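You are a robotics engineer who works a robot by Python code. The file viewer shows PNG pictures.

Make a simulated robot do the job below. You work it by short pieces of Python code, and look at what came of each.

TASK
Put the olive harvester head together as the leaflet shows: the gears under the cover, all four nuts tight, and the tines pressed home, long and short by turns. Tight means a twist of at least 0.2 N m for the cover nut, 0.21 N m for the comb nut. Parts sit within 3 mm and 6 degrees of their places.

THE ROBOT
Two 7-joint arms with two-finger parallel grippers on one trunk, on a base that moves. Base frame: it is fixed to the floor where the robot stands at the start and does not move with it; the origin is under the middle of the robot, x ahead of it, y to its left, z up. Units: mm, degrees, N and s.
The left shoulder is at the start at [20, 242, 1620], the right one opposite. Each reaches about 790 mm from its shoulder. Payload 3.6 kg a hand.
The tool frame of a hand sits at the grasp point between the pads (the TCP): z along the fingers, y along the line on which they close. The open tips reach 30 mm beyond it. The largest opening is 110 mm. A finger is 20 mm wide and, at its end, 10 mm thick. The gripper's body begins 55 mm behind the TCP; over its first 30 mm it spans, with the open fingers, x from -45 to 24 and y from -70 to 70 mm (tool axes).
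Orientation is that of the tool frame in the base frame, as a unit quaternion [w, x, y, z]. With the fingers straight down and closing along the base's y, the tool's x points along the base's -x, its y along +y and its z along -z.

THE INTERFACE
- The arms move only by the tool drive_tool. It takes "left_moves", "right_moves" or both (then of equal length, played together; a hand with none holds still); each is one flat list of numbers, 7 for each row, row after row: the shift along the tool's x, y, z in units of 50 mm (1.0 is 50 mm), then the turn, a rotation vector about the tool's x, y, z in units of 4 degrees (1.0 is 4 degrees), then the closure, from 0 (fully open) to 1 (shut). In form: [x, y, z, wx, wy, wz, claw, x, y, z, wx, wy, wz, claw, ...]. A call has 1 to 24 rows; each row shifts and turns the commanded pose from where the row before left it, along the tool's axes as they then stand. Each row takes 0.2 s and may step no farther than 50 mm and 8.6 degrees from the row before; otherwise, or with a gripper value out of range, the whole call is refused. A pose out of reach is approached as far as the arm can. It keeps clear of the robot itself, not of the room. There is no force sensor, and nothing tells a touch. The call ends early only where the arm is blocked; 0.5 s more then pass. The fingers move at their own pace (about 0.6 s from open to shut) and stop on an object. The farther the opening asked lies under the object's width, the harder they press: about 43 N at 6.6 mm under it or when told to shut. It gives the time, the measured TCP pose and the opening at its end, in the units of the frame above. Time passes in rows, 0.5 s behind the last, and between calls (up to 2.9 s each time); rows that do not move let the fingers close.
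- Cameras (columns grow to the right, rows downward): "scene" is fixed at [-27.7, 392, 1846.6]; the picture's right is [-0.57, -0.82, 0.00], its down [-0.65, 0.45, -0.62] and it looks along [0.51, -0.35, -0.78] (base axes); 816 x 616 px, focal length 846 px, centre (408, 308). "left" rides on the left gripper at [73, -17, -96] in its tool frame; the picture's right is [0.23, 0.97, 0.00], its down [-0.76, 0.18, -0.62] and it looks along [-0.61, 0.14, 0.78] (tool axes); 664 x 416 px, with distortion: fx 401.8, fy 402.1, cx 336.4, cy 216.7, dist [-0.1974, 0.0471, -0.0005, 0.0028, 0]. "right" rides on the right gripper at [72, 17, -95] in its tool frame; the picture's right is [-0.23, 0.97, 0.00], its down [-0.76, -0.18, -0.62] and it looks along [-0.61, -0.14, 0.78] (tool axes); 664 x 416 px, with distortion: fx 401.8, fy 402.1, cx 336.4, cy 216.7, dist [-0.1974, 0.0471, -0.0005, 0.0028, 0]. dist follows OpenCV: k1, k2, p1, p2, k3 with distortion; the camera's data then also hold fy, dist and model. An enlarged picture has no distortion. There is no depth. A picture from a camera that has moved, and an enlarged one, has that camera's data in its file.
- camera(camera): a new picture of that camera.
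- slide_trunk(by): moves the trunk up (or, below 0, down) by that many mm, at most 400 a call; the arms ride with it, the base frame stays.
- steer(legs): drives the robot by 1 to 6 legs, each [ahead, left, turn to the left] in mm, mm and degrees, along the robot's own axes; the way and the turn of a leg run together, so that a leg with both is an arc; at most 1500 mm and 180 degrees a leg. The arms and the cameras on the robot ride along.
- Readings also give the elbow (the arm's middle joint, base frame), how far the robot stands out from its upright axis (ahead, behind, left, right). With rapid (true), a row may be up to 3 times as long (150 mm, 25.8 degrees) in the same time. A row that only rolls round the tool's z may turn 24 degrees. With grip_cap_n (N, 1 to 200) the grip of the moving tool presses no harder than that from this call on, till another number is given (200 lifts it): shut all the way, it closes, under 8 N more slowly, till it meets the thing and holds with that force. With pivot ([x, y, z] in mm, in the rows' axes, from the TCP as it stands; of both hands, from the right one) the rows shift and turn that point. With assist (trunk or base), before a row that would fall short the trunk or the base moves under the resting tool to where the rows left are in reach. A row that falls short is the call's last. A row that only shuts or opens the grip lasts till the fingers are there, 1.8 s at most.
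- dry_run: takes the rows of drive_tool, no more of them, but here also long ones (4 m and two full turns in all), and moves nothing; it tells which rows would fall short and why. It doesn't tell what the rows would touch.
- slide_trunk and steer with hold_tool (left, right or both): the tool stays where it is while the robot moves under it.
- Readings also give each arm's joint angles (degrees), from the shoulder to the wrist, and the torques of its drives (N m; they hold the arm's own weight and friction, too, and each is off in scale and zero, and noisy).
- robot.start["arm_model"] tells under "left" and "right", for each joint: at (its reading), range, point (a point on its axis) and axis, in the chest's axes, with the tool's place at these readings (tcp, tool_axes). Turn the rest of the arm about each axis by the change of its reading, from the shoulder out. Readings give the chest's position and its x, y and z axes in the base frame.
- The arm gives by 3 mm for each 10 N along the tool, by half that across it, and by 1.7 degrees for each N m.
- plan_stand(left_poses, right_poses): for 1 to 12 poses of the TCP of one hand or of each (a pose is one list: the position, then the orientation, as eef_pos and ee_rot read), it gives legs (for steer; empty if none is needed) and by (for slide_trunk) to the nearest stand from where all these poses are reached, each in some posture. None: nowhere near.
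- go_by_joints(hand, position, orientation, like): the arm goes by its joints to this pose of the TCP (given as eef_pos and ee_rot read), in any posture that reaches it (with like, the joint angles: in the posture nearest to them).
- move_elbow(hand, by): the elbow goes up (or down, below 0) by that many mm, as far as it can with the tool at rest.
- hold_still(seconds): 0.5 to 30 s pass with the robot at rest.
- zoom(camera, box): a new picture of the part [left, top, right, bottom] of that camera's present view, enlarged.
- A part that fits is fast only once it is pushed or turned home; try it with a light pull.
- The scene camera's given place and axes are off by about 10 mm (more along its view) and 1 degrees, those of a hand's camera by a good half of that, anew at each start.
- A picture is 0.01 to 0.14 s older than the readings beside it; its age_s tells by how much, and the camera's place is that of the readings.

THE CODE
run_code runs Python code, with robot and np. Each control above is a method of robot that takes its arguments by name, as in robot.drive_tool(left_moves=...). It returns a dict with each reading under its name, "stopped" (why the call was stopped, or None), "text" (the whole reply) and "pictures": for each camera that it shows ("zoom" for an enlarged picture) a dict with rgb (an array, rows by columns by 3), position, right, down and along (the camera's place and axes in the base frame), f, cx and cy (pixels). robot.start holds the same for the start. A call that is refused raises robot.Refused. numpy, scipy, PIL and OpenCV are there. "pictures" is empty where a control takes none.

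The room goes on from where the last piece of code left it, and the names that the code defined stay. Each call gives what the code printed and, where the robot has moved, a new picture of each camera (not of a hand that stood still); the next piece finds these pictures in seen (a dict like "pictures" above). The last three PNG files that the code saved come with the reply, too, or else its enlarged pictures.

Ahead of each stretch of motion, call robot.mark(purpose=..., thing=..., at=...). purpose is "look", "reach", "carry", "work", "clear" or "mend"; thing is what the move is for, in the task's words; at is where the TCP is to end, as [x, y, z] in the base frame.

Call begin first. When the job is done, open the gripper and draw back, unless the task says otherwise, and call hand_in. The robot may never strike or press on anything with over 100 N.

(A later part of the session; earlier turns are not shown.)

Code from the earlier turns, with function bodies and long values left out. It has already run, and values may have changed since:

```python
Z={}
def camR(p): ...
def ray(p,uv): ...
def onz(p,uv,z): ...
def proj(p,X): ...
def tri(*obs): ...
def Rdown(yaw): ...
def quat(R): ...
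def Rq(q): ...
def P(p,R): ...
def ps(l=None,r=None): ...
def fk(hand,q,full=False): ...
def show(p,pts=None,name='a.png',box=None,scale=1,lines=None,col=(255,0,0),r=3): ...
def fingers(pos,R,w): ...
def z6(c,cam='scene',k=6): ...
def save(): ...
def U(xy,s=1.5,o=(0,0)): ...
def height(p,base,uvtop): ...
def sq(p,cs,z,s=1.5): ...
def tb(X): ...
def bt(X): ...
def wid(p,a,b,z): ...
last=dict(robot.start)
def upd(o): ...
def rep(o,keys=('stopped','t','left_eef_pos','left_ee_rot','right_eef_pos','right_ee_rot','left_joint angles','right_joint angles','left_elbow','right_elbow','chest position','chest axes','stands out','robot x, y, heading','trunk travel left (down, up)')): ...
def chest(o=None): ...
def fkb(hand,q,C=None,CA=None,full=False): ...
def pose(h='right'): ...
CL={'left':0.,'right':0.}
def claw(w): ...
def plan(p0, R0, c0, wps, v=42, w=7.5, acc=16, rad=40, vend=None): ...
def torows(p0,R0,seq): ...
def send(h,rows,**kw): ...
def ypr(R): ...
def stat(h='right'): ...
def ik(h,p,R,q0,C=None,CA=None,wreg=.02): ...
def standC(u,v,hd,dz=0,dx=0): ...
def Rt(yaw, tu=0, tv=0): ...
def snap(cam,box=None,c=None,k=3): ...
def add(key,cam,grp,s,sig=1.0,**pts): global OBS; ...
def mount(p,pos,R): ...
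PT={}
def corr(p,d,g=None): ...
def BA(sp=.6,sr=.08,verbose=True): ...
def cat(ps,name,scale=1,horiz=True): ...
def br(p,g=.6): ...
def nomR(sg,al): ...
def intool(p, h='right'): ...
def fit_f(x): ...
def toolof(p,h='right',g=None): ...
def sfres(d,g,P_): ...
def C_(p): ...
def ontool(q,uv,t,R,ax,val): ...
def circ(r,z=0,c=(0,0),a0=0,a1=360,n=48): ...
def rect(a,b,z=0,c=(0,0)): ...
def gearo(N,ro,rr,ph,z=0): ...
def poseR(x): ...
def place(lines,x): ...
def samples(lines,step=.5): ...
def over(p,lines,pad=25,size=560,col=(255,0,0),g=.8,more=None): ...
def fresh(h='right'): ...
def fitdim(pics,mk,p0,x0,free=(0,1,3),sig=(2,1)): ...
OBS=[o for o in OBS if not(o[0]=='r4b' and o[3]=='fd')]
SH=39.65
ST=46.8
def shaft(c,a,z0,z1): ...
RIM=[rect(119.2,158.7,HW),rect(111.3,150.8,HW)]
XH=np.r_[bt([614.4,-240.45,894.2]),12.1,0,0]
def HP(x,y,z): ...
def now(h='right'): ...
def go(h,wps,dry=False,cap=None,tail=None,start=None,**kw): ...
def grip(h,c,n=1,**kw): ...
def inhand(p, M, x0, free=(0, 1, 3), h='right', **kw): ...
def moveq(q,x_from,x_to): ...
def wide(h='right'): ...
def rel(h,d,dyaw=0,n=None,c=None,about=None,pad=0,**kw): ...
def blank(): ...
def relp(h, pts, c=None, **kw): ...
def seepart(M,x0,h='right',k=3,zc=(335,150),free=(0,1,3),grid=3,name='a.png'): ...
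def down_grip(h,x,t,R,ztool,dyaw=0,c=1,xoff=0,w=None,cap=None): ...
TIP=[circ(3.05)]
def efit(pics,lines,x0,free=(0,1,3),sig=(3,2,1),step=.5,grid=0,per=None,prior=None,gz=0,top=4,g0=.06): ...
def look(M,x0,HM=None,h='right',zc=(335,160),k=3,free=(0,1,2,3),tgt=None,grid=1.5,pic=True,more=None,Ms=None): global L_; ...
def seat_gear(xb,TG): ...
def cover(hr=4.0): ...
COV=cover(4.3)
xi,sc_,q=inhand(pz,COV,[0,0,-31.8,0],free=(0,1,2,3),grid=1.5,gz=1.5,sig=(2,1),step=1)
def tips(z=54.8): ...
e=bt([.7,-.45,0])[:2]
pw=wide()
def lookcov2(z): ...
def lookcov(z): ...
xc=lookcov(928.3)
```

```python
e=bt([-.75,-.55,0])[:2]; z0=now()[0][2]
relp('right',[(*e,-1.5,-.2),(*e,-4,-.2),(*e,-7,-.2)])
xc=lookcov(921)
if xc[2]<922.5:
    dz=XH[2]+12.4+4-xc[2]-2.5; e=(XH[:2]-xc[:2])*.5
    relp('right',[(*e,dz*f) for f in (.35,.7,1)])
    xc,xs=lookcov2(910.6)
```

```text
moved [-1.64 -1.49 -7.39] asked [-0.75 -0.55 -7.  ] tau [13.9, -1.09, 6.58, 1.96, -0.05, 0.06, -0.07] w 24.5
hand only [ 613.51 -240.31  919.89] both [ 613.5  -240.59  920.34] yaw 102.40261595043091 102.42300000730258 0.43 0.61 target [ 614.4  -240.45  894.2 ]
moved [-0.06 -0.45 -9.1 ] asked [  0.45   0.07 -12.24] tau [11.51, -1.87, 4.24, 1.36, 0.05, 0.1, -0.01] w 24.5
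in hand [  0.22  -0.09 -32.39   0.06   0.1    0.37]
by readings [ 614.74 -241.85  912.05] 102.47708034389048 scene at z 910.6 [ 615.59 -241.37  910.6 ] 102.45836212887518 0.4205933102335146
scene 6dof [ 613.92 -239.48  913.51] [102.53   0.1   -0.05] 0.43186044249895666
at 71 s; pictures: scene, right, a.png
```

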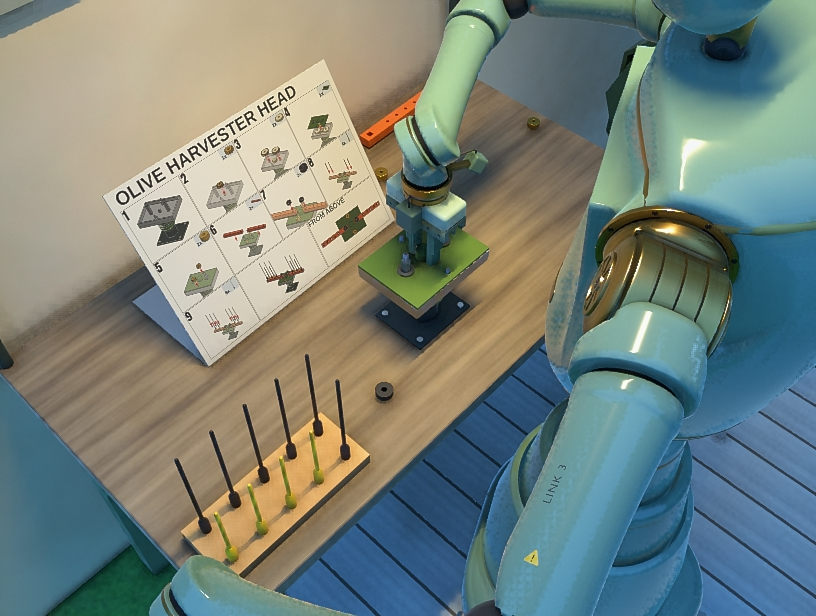

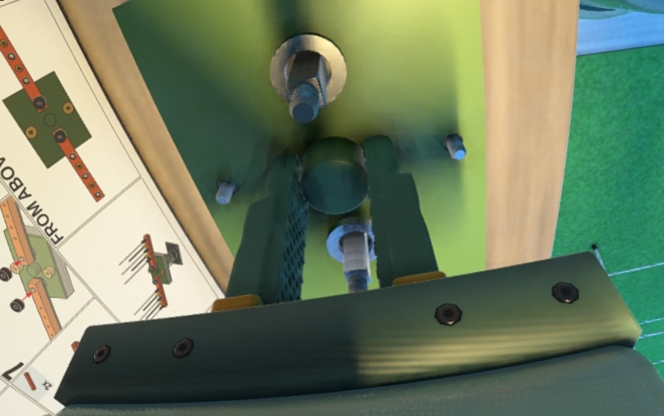

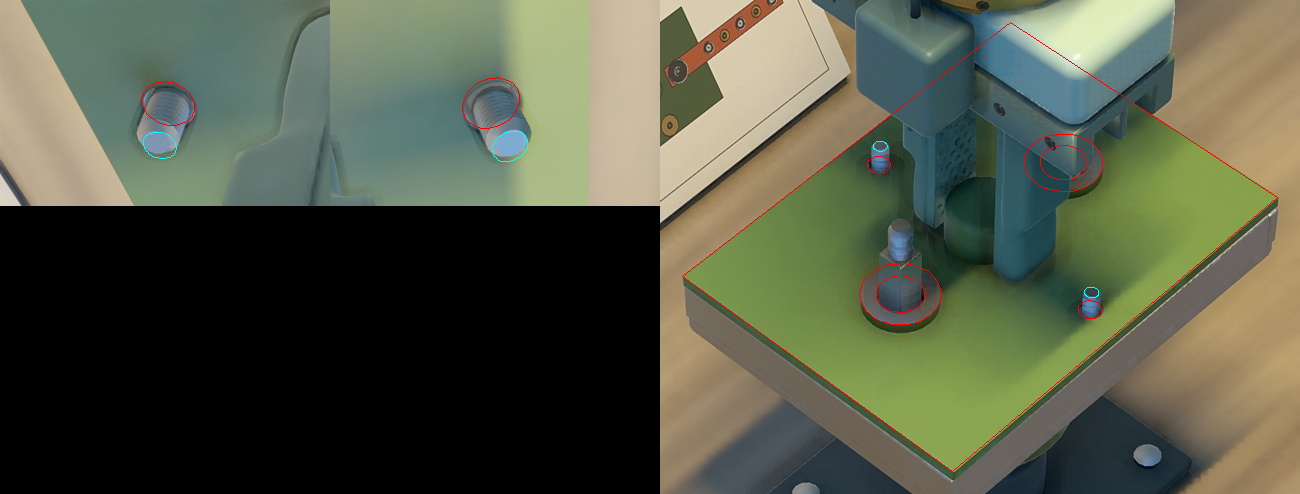

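```python
def poly(r,n=12,z=0,ph=15): return circ(r,z,a0=ph,a1=360+ph,n=n)
BN=[poly(12.3),circ(3.5)]; KN=[poly(13.7),circ(4.4)]
NX={}
for n,k,M in (('b2','cov6',BN),('b1','comb6',BN),('k2','blk2',KN),('k1','blk1',KN)):
    q=C_(Z[k]); NX[n]=max((efit([q],M,np.r_[PT[n],a],sig=(2,1),step=.3,g0=.03) for a in (0,10,20)),key=lambda r:r[1]); print(n,NX[n]); NX[n]=NX[n][0]
cat([over(C_(Z[k]),place(M,NX[n]),size=300,pad=30,g=.5) for n,k,M in (('b2','cov6',BN),('b1','comb6',BN),('k2','blk2',KN),('k1','blk1',KN))],'b.png')
robot.mark(purpose='clear',thing='cover',at=list(HP(0,0,110)))
grip('right',claw(42))
p,R=now(); n=NX['b2']; yw=180+n[3]%30; RN=Rdown(yw)
W=[(np.r_[p[:2],1000],None,None),(bt([700,-430,985]),Rdown(140),None),([n[0],n[1],880],RN,claw(44)),([n[0],n[1],835],None,None)]
robot.mark(purpose='reach',thing='brass cover nut 1',at=[n[0],n[1],811])
if go('right',W,dry=True):
    go('right',W,vend=9,rad=30); x,t,R,pz=seepart(BN,n,k=4)
Z['covon']=snap('scene',c=(424,268),k=5.5); show(Z['covon'],name='c.png',scale=1.5)
```

```text
b2 (array([ 903.75, -547.92,  793.98,   10.38,    0.  ,    0.  ]), np.float64(0.6981937163792317))
b1 (array([ 950.88, -225.63,  793.97,   32.97,    0.  ,    0.  ]), np.float64(0.721055261214016))
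k2 (array([1096.48, -502.81,  794.43,   12.32,    0.  ,    0.  ]), np.float64(0.7003360226953722))
k1 (array([554.4 ,  30.94, 794.43,  -0.39,   0.  ,   0.  ]), np.float64(0.799316500962826))
width 41.4 t 72.0
18 rows: every row is in reach
right t 76.1 pos [ 905.2 -548.3  832.4] uvz [ 771.42 -724.52  832.4 ] yaw,tilt [-169.67    0.13    0.1 ] w 43.5 
  q [54.1, 81.3, -98.1, 80.8, 104.7, -48.7, -142.2] tau [6.48, 8.76, 4.37, -0.88, -0.17, 0.04, 0.01]
  cam-derived [ 905.85 -549.07  831.53] [-169.65    0.23    0.06] err [ 2.11 -1.15 -3.47]
part [ 906.19 -549.52  793.98    9.14    0.      0.  ] 0.4 in tool [ 0.1   0.55 37.55] yaw rel 178.79517381534887
at 76 s; pictures: scene, right, b.png, a.png, c.png
```

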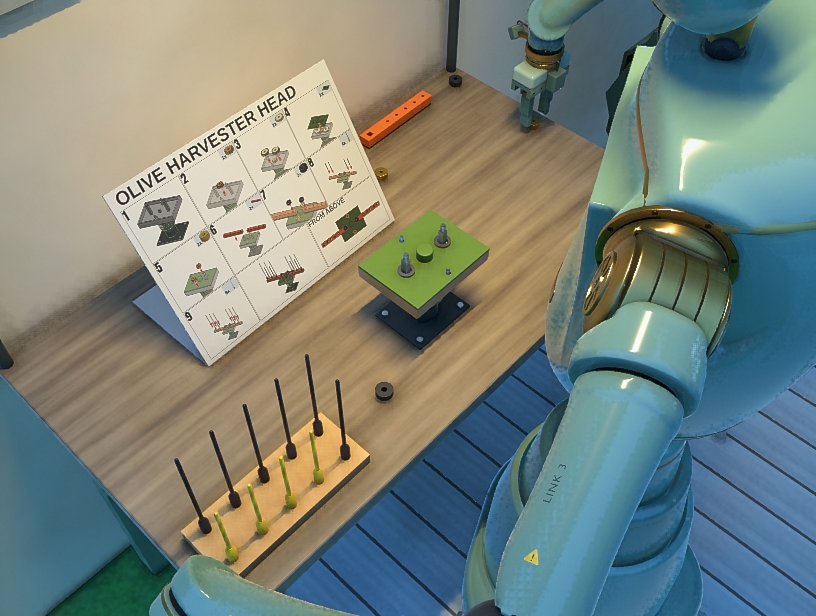

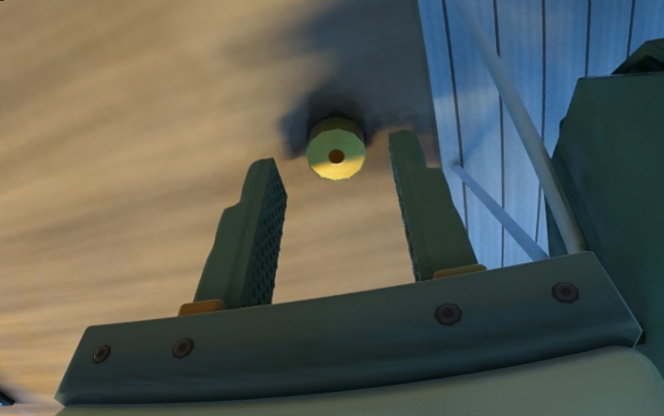

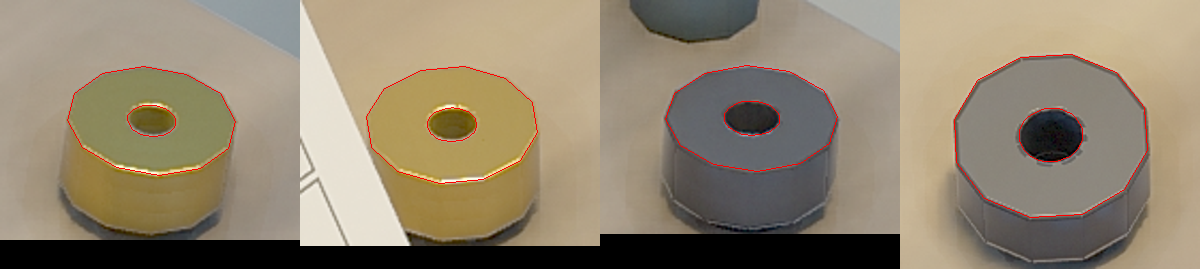

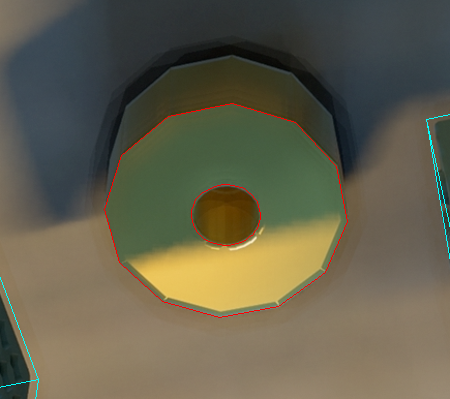

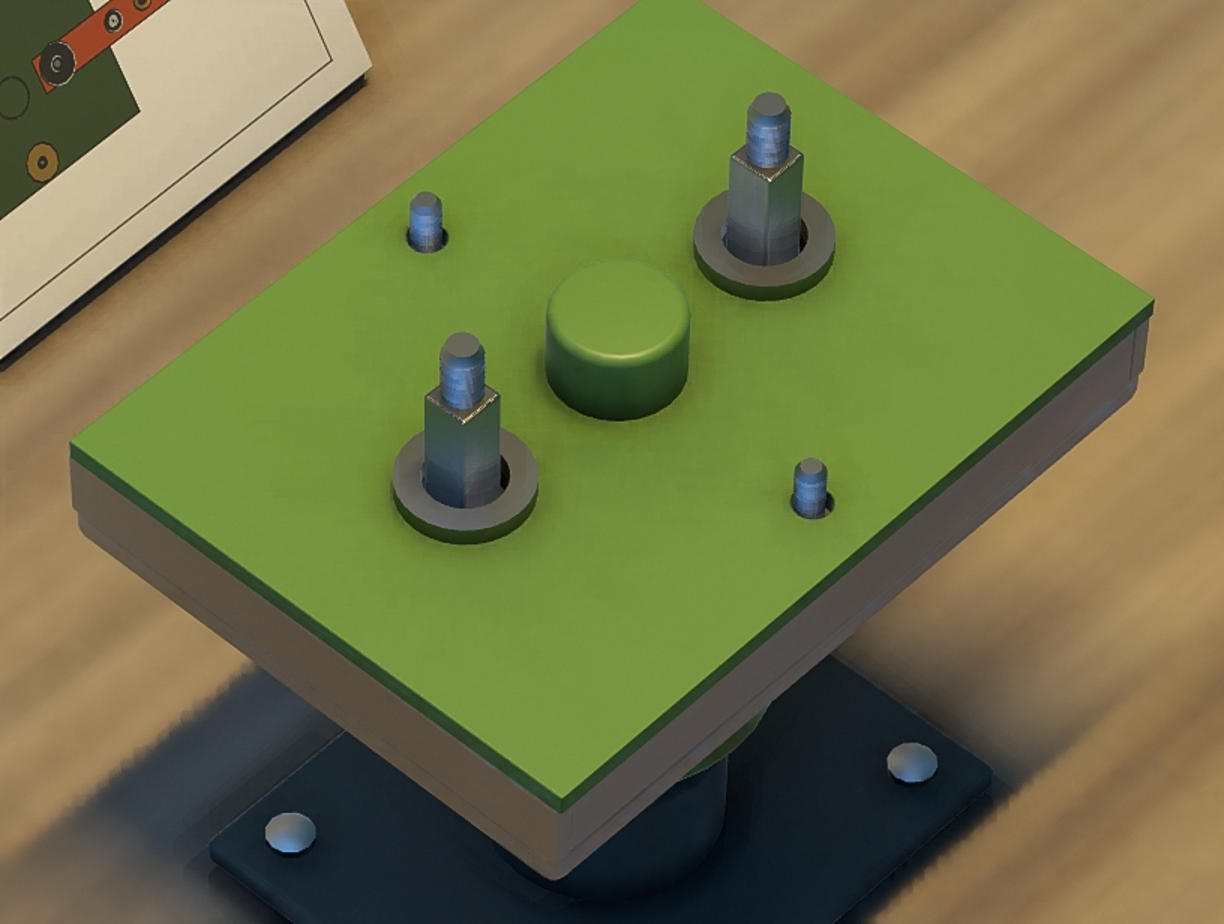

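```python
def stereo(pz,key,M,x,t,R,**kw):
    best=None
    for dz in (0,-1.5,-3,1.5):
        q=C_(pz); d=x[:3]-q['position']; xx=x.copy(); xx[:3]+=d*dz/d[2]; r=efit([q,C_(Z[key])],M,xx,free=(0,1,2,3),sig=(3,2,1),step=.3,**kw)
        if best is None or r[1]>best[1]: best=r
    print('stereo',best,'in tool',R.T@(best[0][:3]-t)); return best[0]
xs2=stereo(pz,'cov6',BN,x,t,R,g0=.03)
q=C_(Z['covon'])
for z in (910.6,911.2,911.8): print(z,[ (tb(r[0][:3]),r[0][3].round(2),round(r[1],2)) for r in [efit([q],COV,np.r_[XH[:2],z,102.1],grid=1.5,sig=(2,1),step=1)]])
print('plate thickness',height(q,onz(q,U((562,799)),911),U((562,813))),'corner',tb(onz(q,U((562,813)),906.6)),tb(HP(-59.6,79.35,12.4)))
w=down_grip('right',xs2,t,R,18.8,((xs2[3]-ypr(R)[0]+15)%30-15),w=38)
pz=snap('right',c=(335,178),k=4); xi,sc_,q=inhand(pz,BN,[0,0,-18.8,0],grid=1.5,step=.3); print(xi,sc_); over(q,place(BN,xi),size=400,pad=90).save('a.png')
```

```text
stereo (array([ 905.46, -549.46,  792.12,    9.2 ,    0.  ,    0.  ]), np.float64(0.612680660307086)) in tool [-0.62  0.36 39.41]
910.6 [(array([ 614.37, -241.05,  910.6 ]), np.float64(102.38), np.float64(0.48))]
911.2 [(array([ 614.03, -240.67,  911.2 ]), np.float64(102.38), np.float64(0.49))]
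911.8 [(array([ 613.68, -240.28,  911.8 ]), np.float64(102.39), np.float64(0.49))]
plate thickness -3.8617989106578 corner [ 553.93 -161.87  906.6 ] [ 554.66 -161.2   906.6 ]
right t 78.2 pos [ 904.3 -547.5  811.5] uvz [ 770.71 -723.55  811.5 ] yaw,tilt [-170.6     0.11   -0.01] w 21.5 
  q [55.0, 78.0, -102.6, 77.0, 105.9, -44.8, -143.6] tau [5.38, 6.06, 3.22, 0.02, 0.12, 0.18, -0.02]
[ -0.24  -0.23 -18.8    1.95   0.     0.  ] 0.3229271410891184
at 78 s; pictures: scene, right, a.png
```

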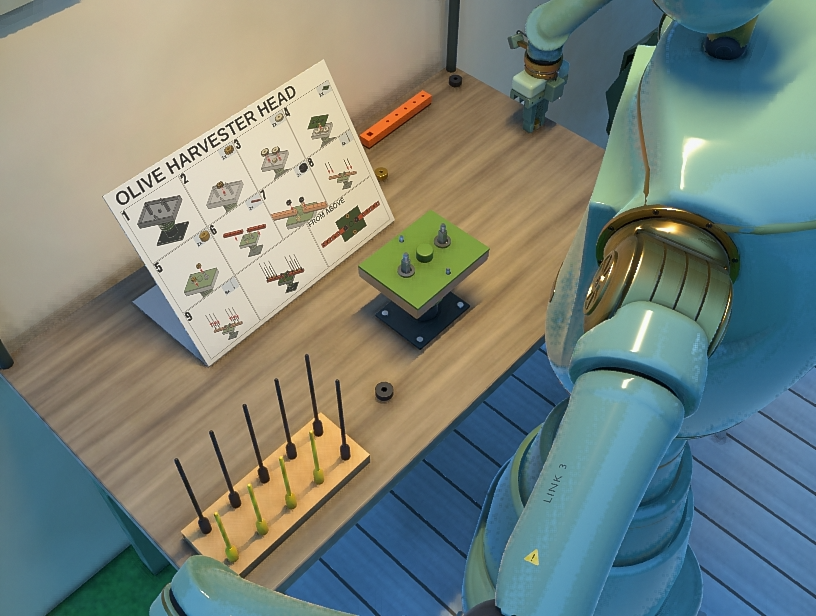

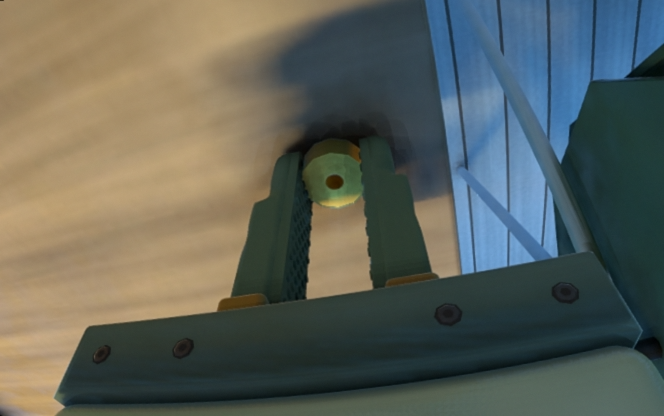

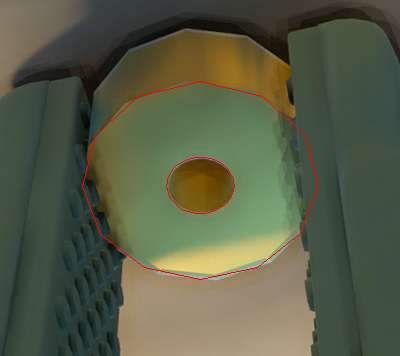

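```python
XC=np.r_[bt([614.42,-241.1,910.5]),102.38,0,0]
def toH(lines,x): R=poseR(XH); return [(L-XH[:3])@R for L in place(lines,x)]
def vedges(c,a,z0,z1): return shaft(c,a,z0,z1)[1:]
COVH=toH([COV[0]]+COV[3:5],XC)
H2=COVH+[circ(3.05,54.8,(0,SH)),circ(3.05,54.8,(0,-SH))]*2+vedges((0,SH),9.3,22,42)+vedges((0,-SH),9.3,22,42)
Rg=Rdown(285); tgt=HP(ST,0,26.8+6+14-xi[2])-Rg@[-xi[0],xi[1],0]; p,R0=now()
W=[(p+[0,0,60],None,None),(bt([715,-430,985]),Rdown(240),None),(tgt+[0,0,38],Rg,None),(tgt,None,None)]
robot.mark(purpose='carry',thing='brass cover nut 1',at=list(HP(ST,0,50)))
if go('right',W,dry=True):
    go('right',W,vend=7,rad=30); TG=np.r_[HP(ST,0,16.3+14),0]; p,R=now()
    xb=look(BN,np.r_[p+R@[-xi[0],xi[1],-xi[2]],285+xi[3],0,0],HM=H2,k=4,zc=(335,170),tgt=TG,grid=2.5,more=place([circ(2.3,26.8,(ST,0))],XH))
```

```text
19 rows: every row is in reach
right t 82.8 pos [698.9 -98.  959. ] uvz [ 663.25 -241.17  959.  ] yaw,tilt [-75.46  -0.09  -0.07] w 21.5 
  q [76.1, 28.9, -93.7, 107.1, 101.7, -99.6, -137.8] tau [14.8, -1.24, 6.59, 1.99, -0.13, -0.02, -0.02]
  cam-derived [699.13 -96.42 958.7 ] [-75.33  -0.06   0.17] err [ 2.12  1.4  -1.1 ]
house shift [ 0.8   0.66  1.49 -0.28] 0.18 tool [ 662.88 -239.91  957.21] 
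 part [ 663.17 -237.96  941.04] [294.98   0.     0.  ] 0.38 0.27 in tool [ 1.88  0.4  16.18]
 to target (uvz) [ -1.97  -2.41 -16.54] yaw -294.9844591938107
at 83 s; pictures: scene, right, a.png
```

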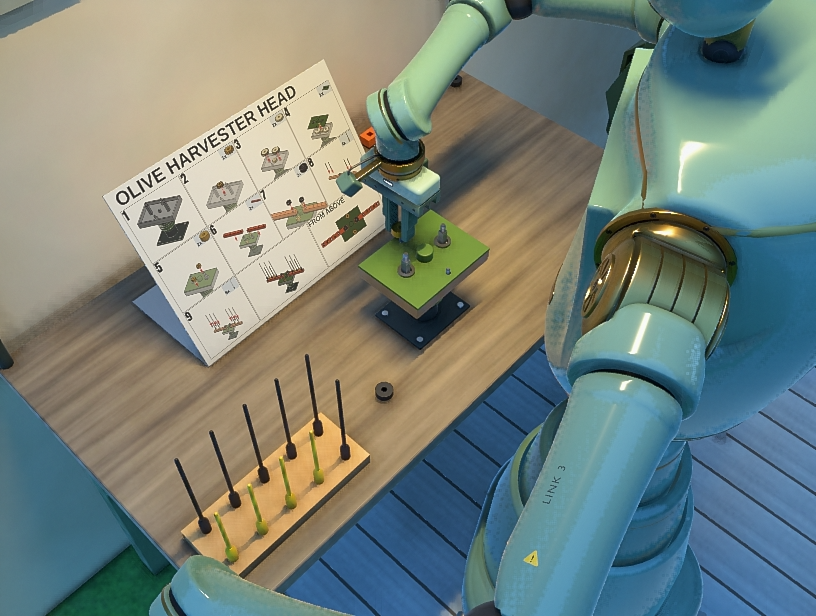

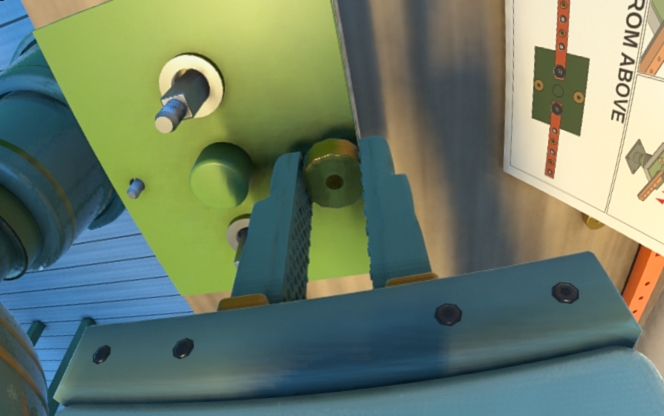

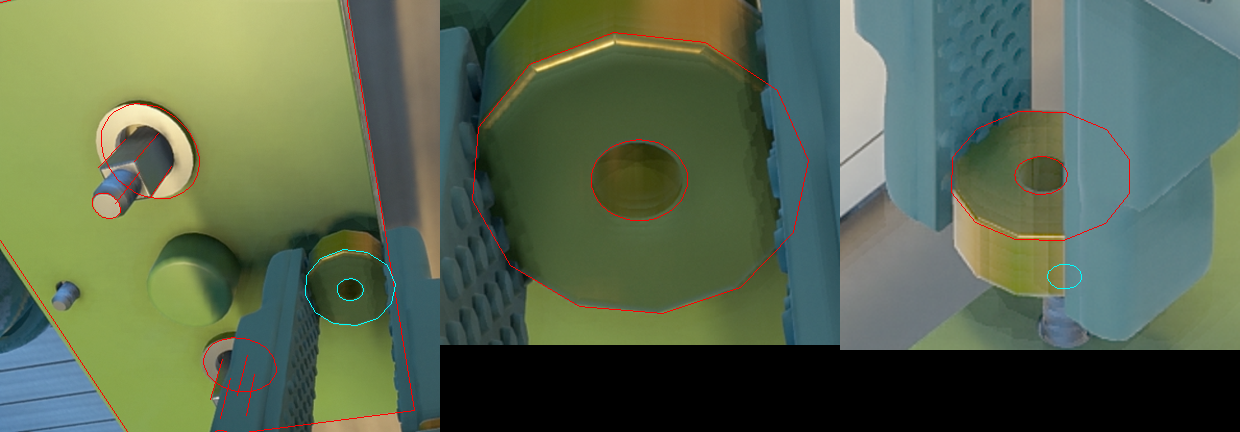

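```python
pw=snap('right',box=[20,0,560,338]); Z['n1w']=pw
q=moveq(C_(pw),L_['xh'],XH)
allm=place(toH(COV,XC)+tips()+[circ(2.3,26.8,(-ST,0))]+vedges((0,SH),9.3,22,42)+[RIM[0]],XH)
show(br(q,.8),lines=allm,pts=[PT['leaf'],PT['frame']],name='a.png',scale=2)
show(C_(Z['covon']),lines=allm,name='b.png',scale=1.5)
```

```text
at 83 s; pictures: a.png, b.png
```

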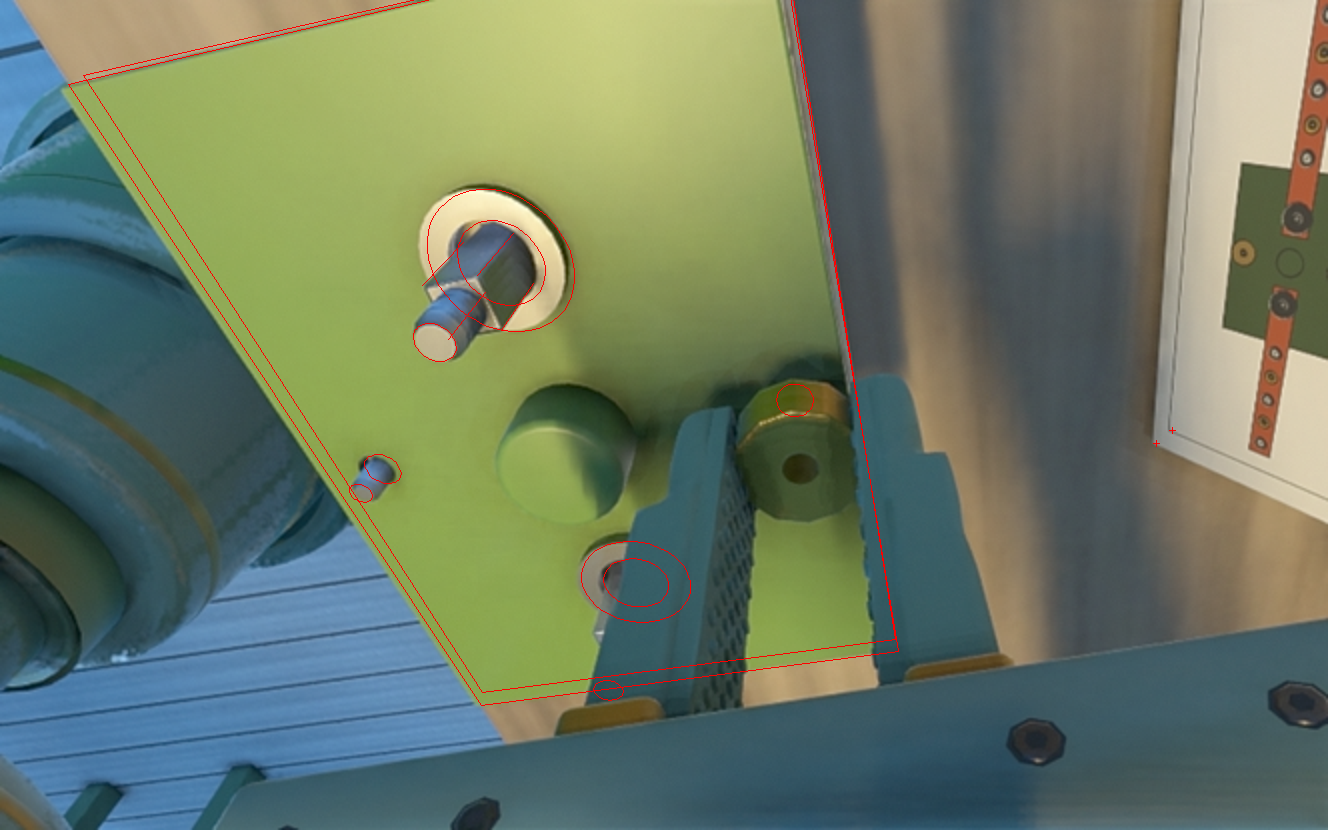

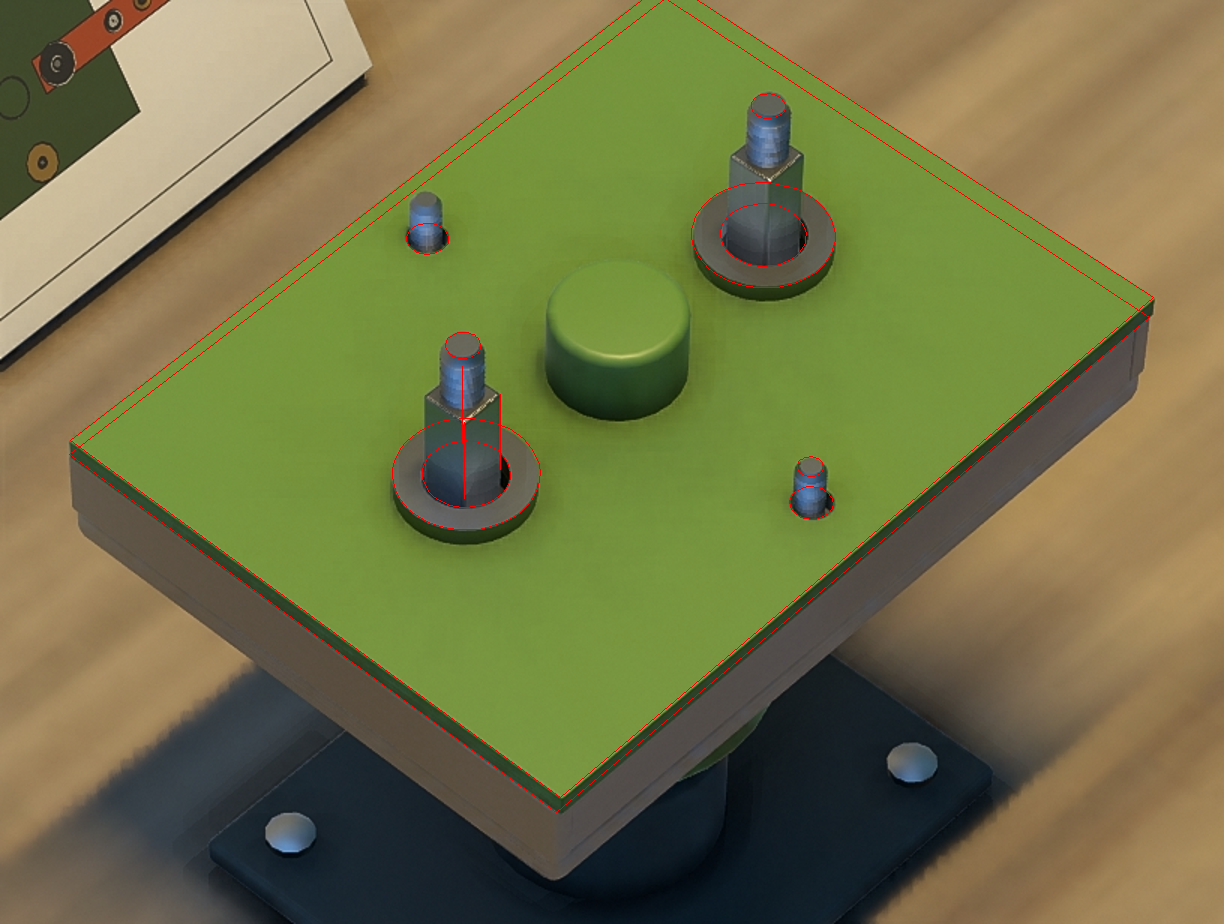

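```python
q=C_(pw); xc,s_=efit([q],COV,XC,free=(0,1,2,3),grid=2.5,gz=2,sig=(1.5,.8),step=1); print(tb(xc[:3]),xc[3],s_)
xc6,s_=efit([q],COV,xc,free=range(6),sig=(1,.8),step=1); print(tb(xc6[:3]),xc6[3:],s_)
pa=snap('right',c=(169,124),k=6); pb=snap('right',c=(134,190),k=6)
a,s2=efit([C_(pa)],TIP,np.r_[HP(0,SH,54.8),0],free=(0,1),grid=3,step=.2); b,s3=efit([C_(pb)],[circ(2.3)],np.r_[HP(-ST,0,26.8),0],free=(0,1),grid=3,step=.2); print(s2,s3)
qs=C_(Z['covon']); xs,_=efit([qs],COV,XC,sig=(1.5,1),step=1)
for z in (910.5,911,911.5,912,912.5):
    xx=xs.copy(); xx[:3]=qs['position']+(xs[:3]-qs['position'])*(z-qs['position'][2])/(xs[2]-qs['position'][2]); r=[]
    for pic,X,Y in ((pa,a,HP(0,SH,54.8)),(pb,b,HP(-ST,0,26.8))):
        qq=moveq(C_(pic),xc,xx); r.append(tb(onz(qq,proj(C_(pic),X[:3]),Y[2])-Y)[:2])
    print(z,tb(xx[:3]),r)
blank()
```

```text
[ 613.6  -240.24  911.9 ] 102.43219338267826 0.36371530919520934
[ 613.59 -240.23  911.68] [102.5   -0.31   0.25] 0.36554374003860907
0.4585194425151995 0.2545629898847391
910.5 [ 614.43 -241.12  910.5 ] [array([ 1.94, -0.55]), array([4.94, 2.46])]
911 [ 614.13 -240.79  911.  ] [array([ 1.36, -0.4 ]), array([4.26, 2.52])]
911.5 [ 613.83 -240.45  911.5 ] [array([ 0.78, -0.25]), array([3.58, 2.57])]
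912 [ 613.53 -240.11  912.  ] [array([ 0.2 , -0.09]), array([2.91, 2.63])]
912.5 [ 613.24 -239.77  912.5 ] [array([-0.38,  0.06]), array([2.23, 2.69])]
at 83 s; pictures: a.png
```

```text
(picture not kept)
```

```python
XC=np.r_[bt([613.5,-240.05,912.1]),102.4,0,0]
H2=toH([COV[0]]+COV[3:5]*2,XC)+[circ(3.05,54.8,(0,SH)),circ(3.05,54.8,(0,-SH))]*3
def wide(h='right'): return snap(h,box=[60,0,580,326])
STF=place([circ(2.3,26.8,(ST,0))],XH); TG=np.r_[HP(ST,0,17.9+14),0]
xb=look(BN,xb+[0,-1,-1.5,-8,0,0],HM=H2,k=4,zc=(335,170),tgt=TG,grid=2,more=STF)
```

```text
house shift [-0.15 -0.32 -0.49 -0.2 ] 0.34 tool [ 664.02 -239.21  959.19] 
 part [ 663.81 -239.07  940.5 ] [294.28   0.     0.  ] 0.39 0.3 in tool [ 0.09 -0.18 18.7 ]
 to target (uvz) [ -2.61  -1.3  -14.4 ] yaw -294.28084157081884
at 83 s; pictures: a.png
```

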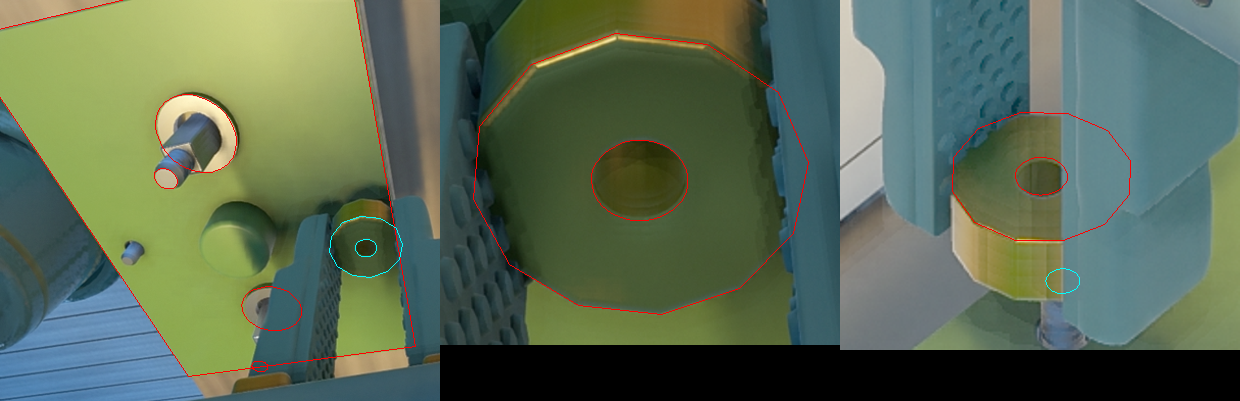

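```python
e=TG[:2]-xb[:2]
relp('right',[(*e*.6,-1),(*e,-2.2),(*e,-3.5)])
xb=look(BN,xb+np.r_[e,-3.5,0,0,0],HM=H2,k=4,zc=(335,170),tgt=TG,grid=1.5,more=STF)
```

```text
moved [-3.47  0.02 -3.5 ] asked [-2.61 -1.3  -3.5 ] tau [14.14, -0.87, 6.84, 1.54, -0.02, 0.05, -0.08] w 21.5
house shift [-0.18  1.09  0.08  0.01] 0.34 tool [ 659.98 -240.8   955.72] 
 part [ 659.92 -240.27  937.61] [293.95   0.     0.  ] 0.35 0.28 in tool [ 0.48 -0.03 18.11]
 to target (uvz) [  1.28  -0.1  -11.51] yaw -293.9503413449995
at 84 s; pictures: scene, right, a.png
```

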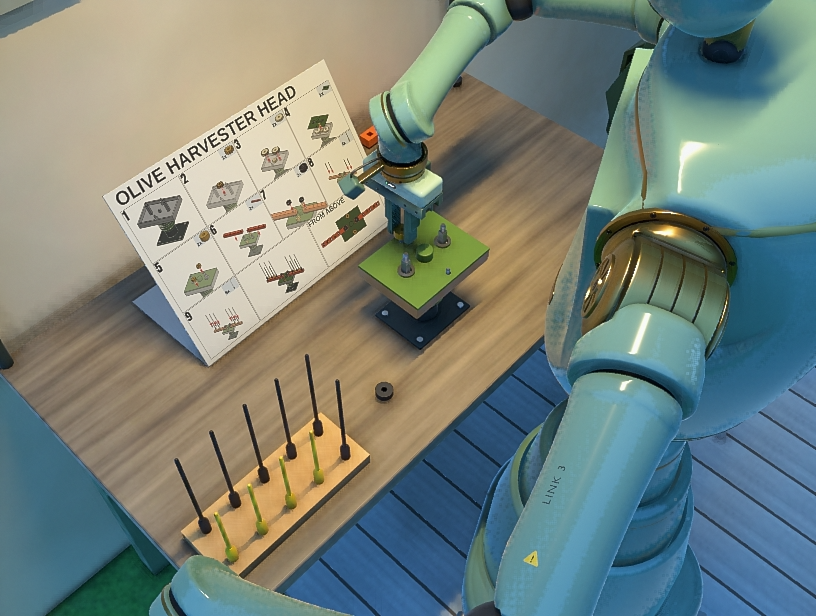

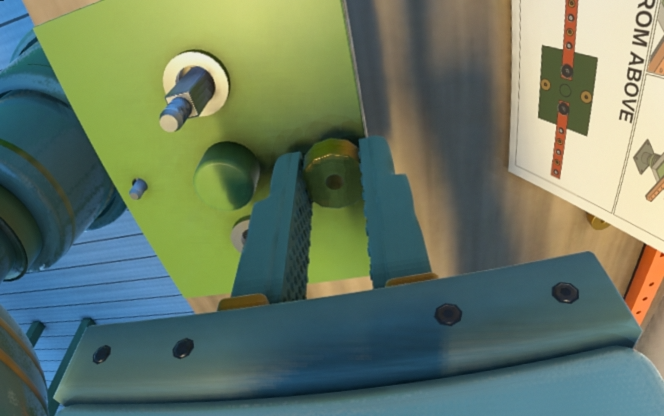

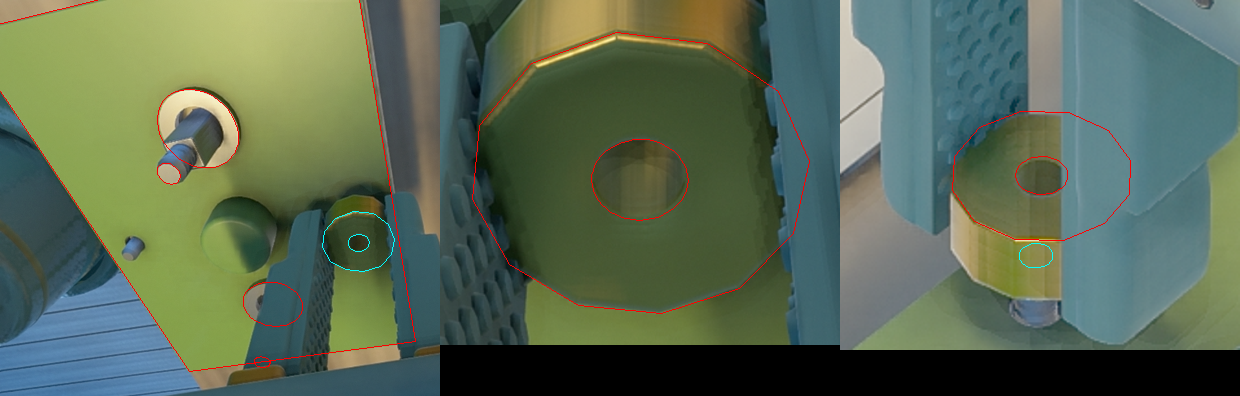

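```python
e=bt([.8,-.05,0])[:2]
relp('right',[(*e,-1),(*e,-3),(*e,-6)])
xb=look(BN,xb+np.r_[e,-5,0,0,0],HM=H2,k=4,zc=(335,170),tgt=TG,grid=1.5,more=STF)
```

```text
moved [ 0.63 -0.49 -5.7 ] asked [ 0.8  -0.05 -6.  ] tau [14.25, -1.86, 5.78, 2.6, 0.23, 0.08, 0.0] w 21.5
house shift [-0.52  0.93 -0.47 -0.04] 0.34 tool [ 661.58 -241.23  949.66] 
 part [ 661.48 -240.68  931.37] [293.92   0.     0.  ] 0.35 0.29 in tool [ 0.49 -0.06 18.29]
 to target (uvz) [-0.28  0.31 -5.27] yaw -293.91703424370405
at 85 s; pictures: scene, right, a.png
```

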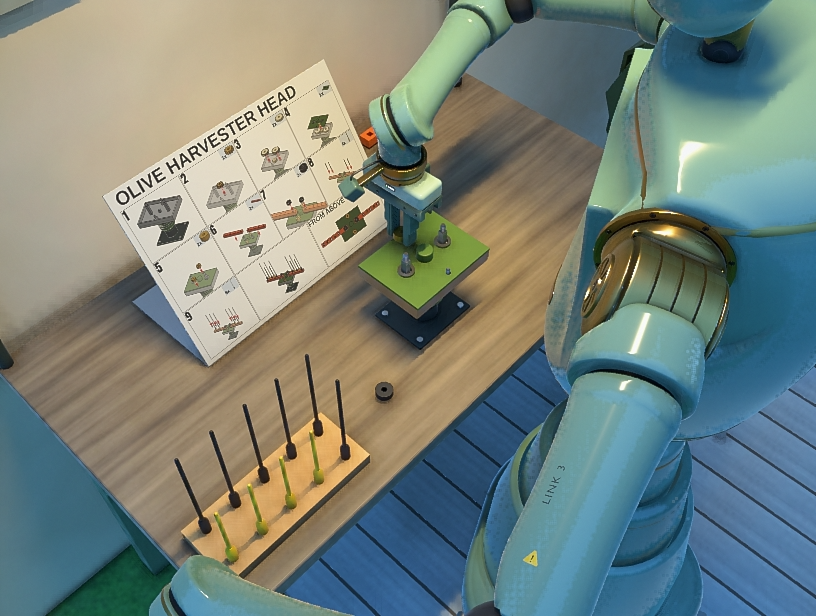

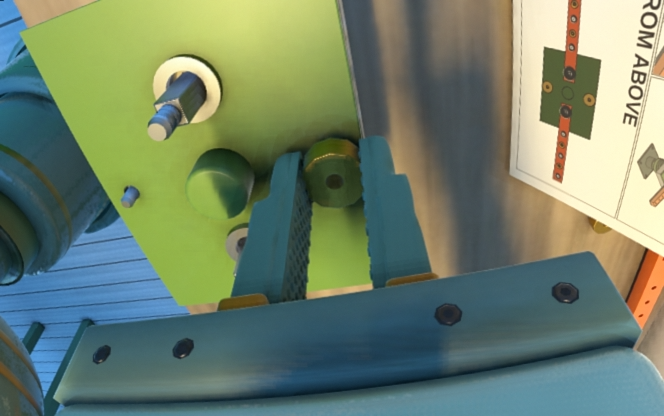

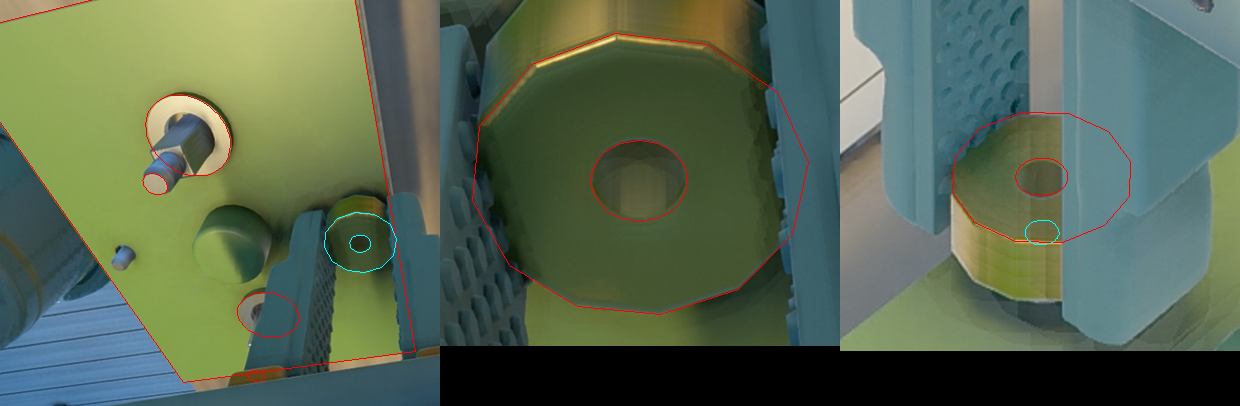

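```python
robot.mark(purpose='work',thing='brass cover nut 1',at=list(HP(ST,0,50.5)))
relp('right',[(0,0,-2.5),(0,0,-5)])
xb=look(BN,xb+np.r_[0,0,-3,0,0,0],HM=H2,k=4,zc=(335,170),tgt=TG,grid=1.5,more=STF)
```

```text
moved [ 0.24 -0.02  0.19] asked [ 0.  0. -5.] tau [8.9, -2.83, 3.33, 1.21, 0.18, 0.66, -0.06] w 21.5
house shift [-0.01  0.95  0.05  0.  ] 0.34 tool [ 661.56 -241.21  949.62] 
 part [ 661.53 -240.63  931.3 ] [292.45   0.     0.  ] 0.36 0.29 in tool [ 0.5  -0.02 18.33]
 to target (uvz) [-0.33  0.26 -5.2 ] yaw -292.45387605900964
at 85 s; pictures: scene, a.png
```

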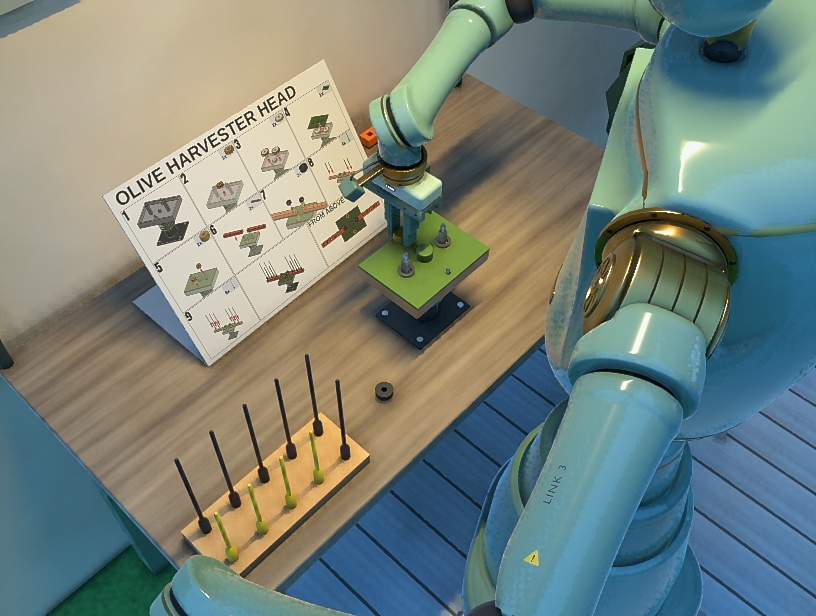

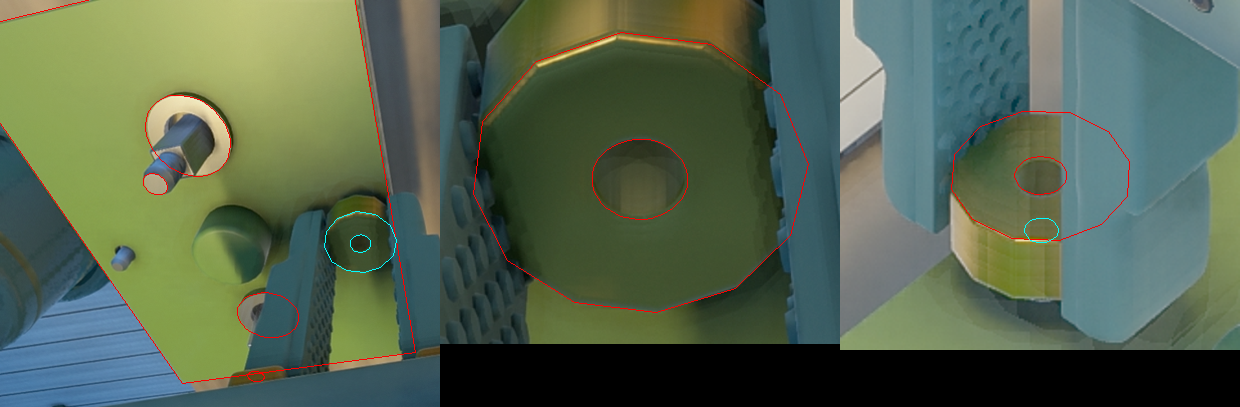

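```python
def roll(h,deg,c=None,step=22,**kw):  # deg>0: clockwise seen from above
    n=int(np.ceil(abs(deg)/step)); rows=[[0,0,0,0,0,deg/n/4,CL[h] if c is None else c]]*n
    y0=ypr(fresh(h)[1])[0]; o=send(h,rows,**kw); y1=ypr(fresh(h)[1])[0]; print('rolled',deg,'lag',round((deg-(y0-y1)+180)%360-180,2),'yaw',round(y1%360,1),'q7',last[h+'_joint angles'][6],'tau',last[h+'_joint torques'],'w',last[h+'_grip_width']); return o
roll('right',120)
xb=look(BN,xb+np.r_[0,0,-1,-120,0,0],HM=H2,k=4,zc=(335,170),tgt=TG,grid=1.5,more=STF)
```

```text
rolled 120 lag 0.56 yaw 165.2 q7 -19.3 tau [10.55, -1.11, 4.09, 0.85, 0.19, 0.2, 0.02] w 21.5
house shift [ 1.56 -0.53  0.14 -0.1 ] 0.33 tool [ 660.55 -240.19  948.97] 
 part [ 661.27 -240.37  930.89] [173.51   0.     0.  ] 0.41 0.34 in tool [ 0.67 -0.11 18.08]
 to target (uvz) [-0.07  0.   -4.79] yaw -173.50674647131183
at 87 s; pictures: scene, right, a.png
```

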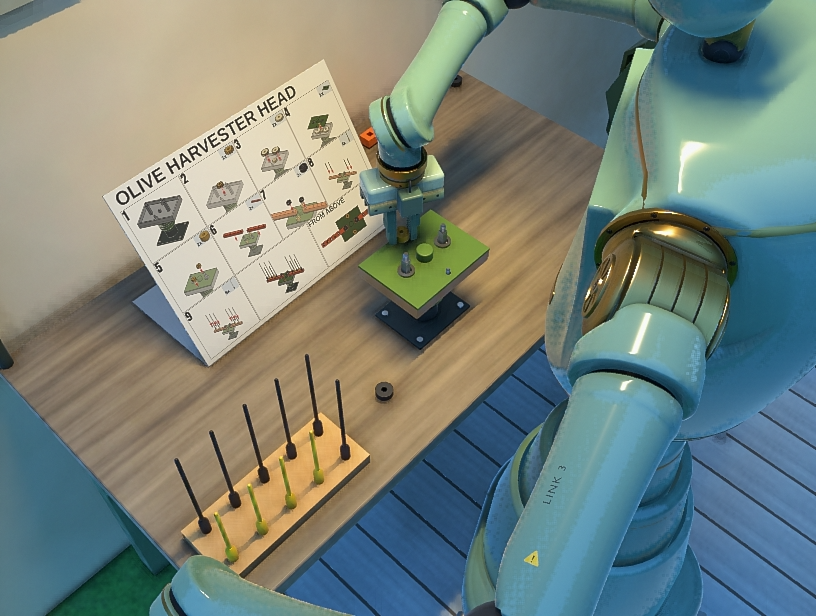

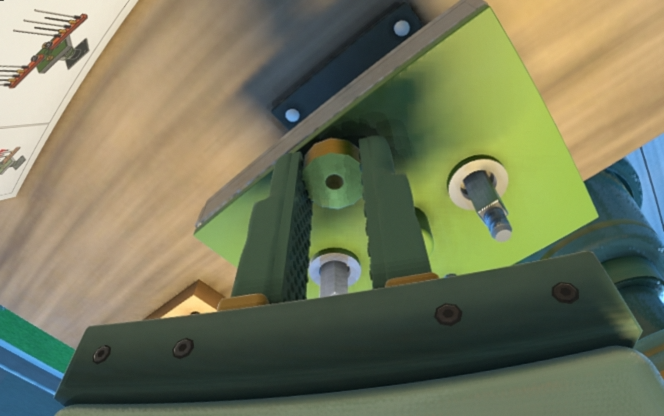

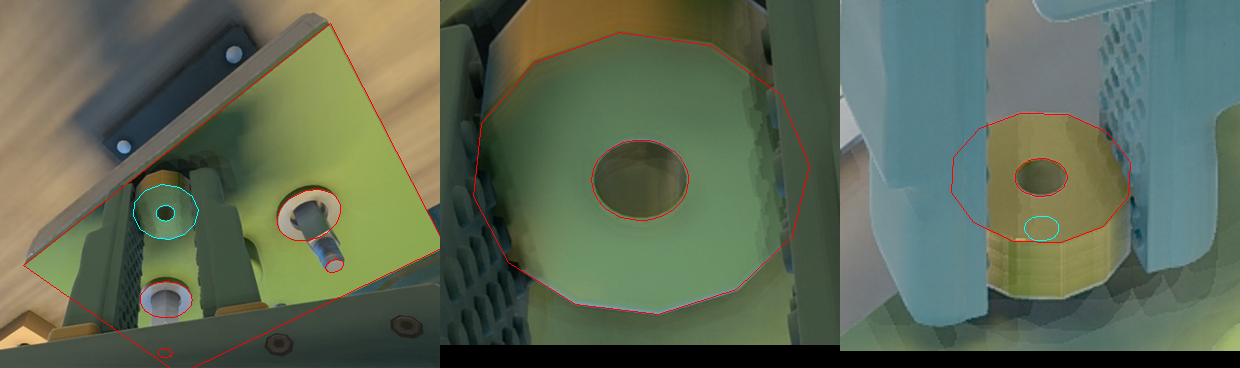

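```python
for d in (110,65):
    roll('right',d); xb[3]-=d
    if abs(last['right_joint torques'][6])>.3: break
xb=look(BN,xb+np.r_[0,0,-.6,0,0,0],HM=H2,k=4,zc=(335,170),tgt=TG,grid=1.5,more=STF)
show(br(L_['qs'],.6),name='b.png',box=(290,220,530,400),scale=3)
```

```text
rolled 110 lag -0.16 yaw 55.0 q7 89.7 tau [10.48, -1.15, 3.34, 1.37, 0.64, 0.29, -0.06] w 21.5
rolled 65 lag 0.19 yaw 350.2 q7 153.8 tau [10.94, -2.55, 3.96, 1.93, 0.4, 0.72, 0.03] w 21.5
house shift [-1.71 -0.79  0.96 -0.02] 0.36 tool [ 661.8  -240.63  948.2 ] 
 part [ 661.68 -240.77  929.73] [-0.96  0.    0.  ] 0.37 0.34 in tool [ 0.15 -0.26 18.47]
 to target (uvz) [-0.48  0.4  -3.63] yaw 0.9641003479989082
at 89 s; pictures: scene, right, a.png, b.png
```

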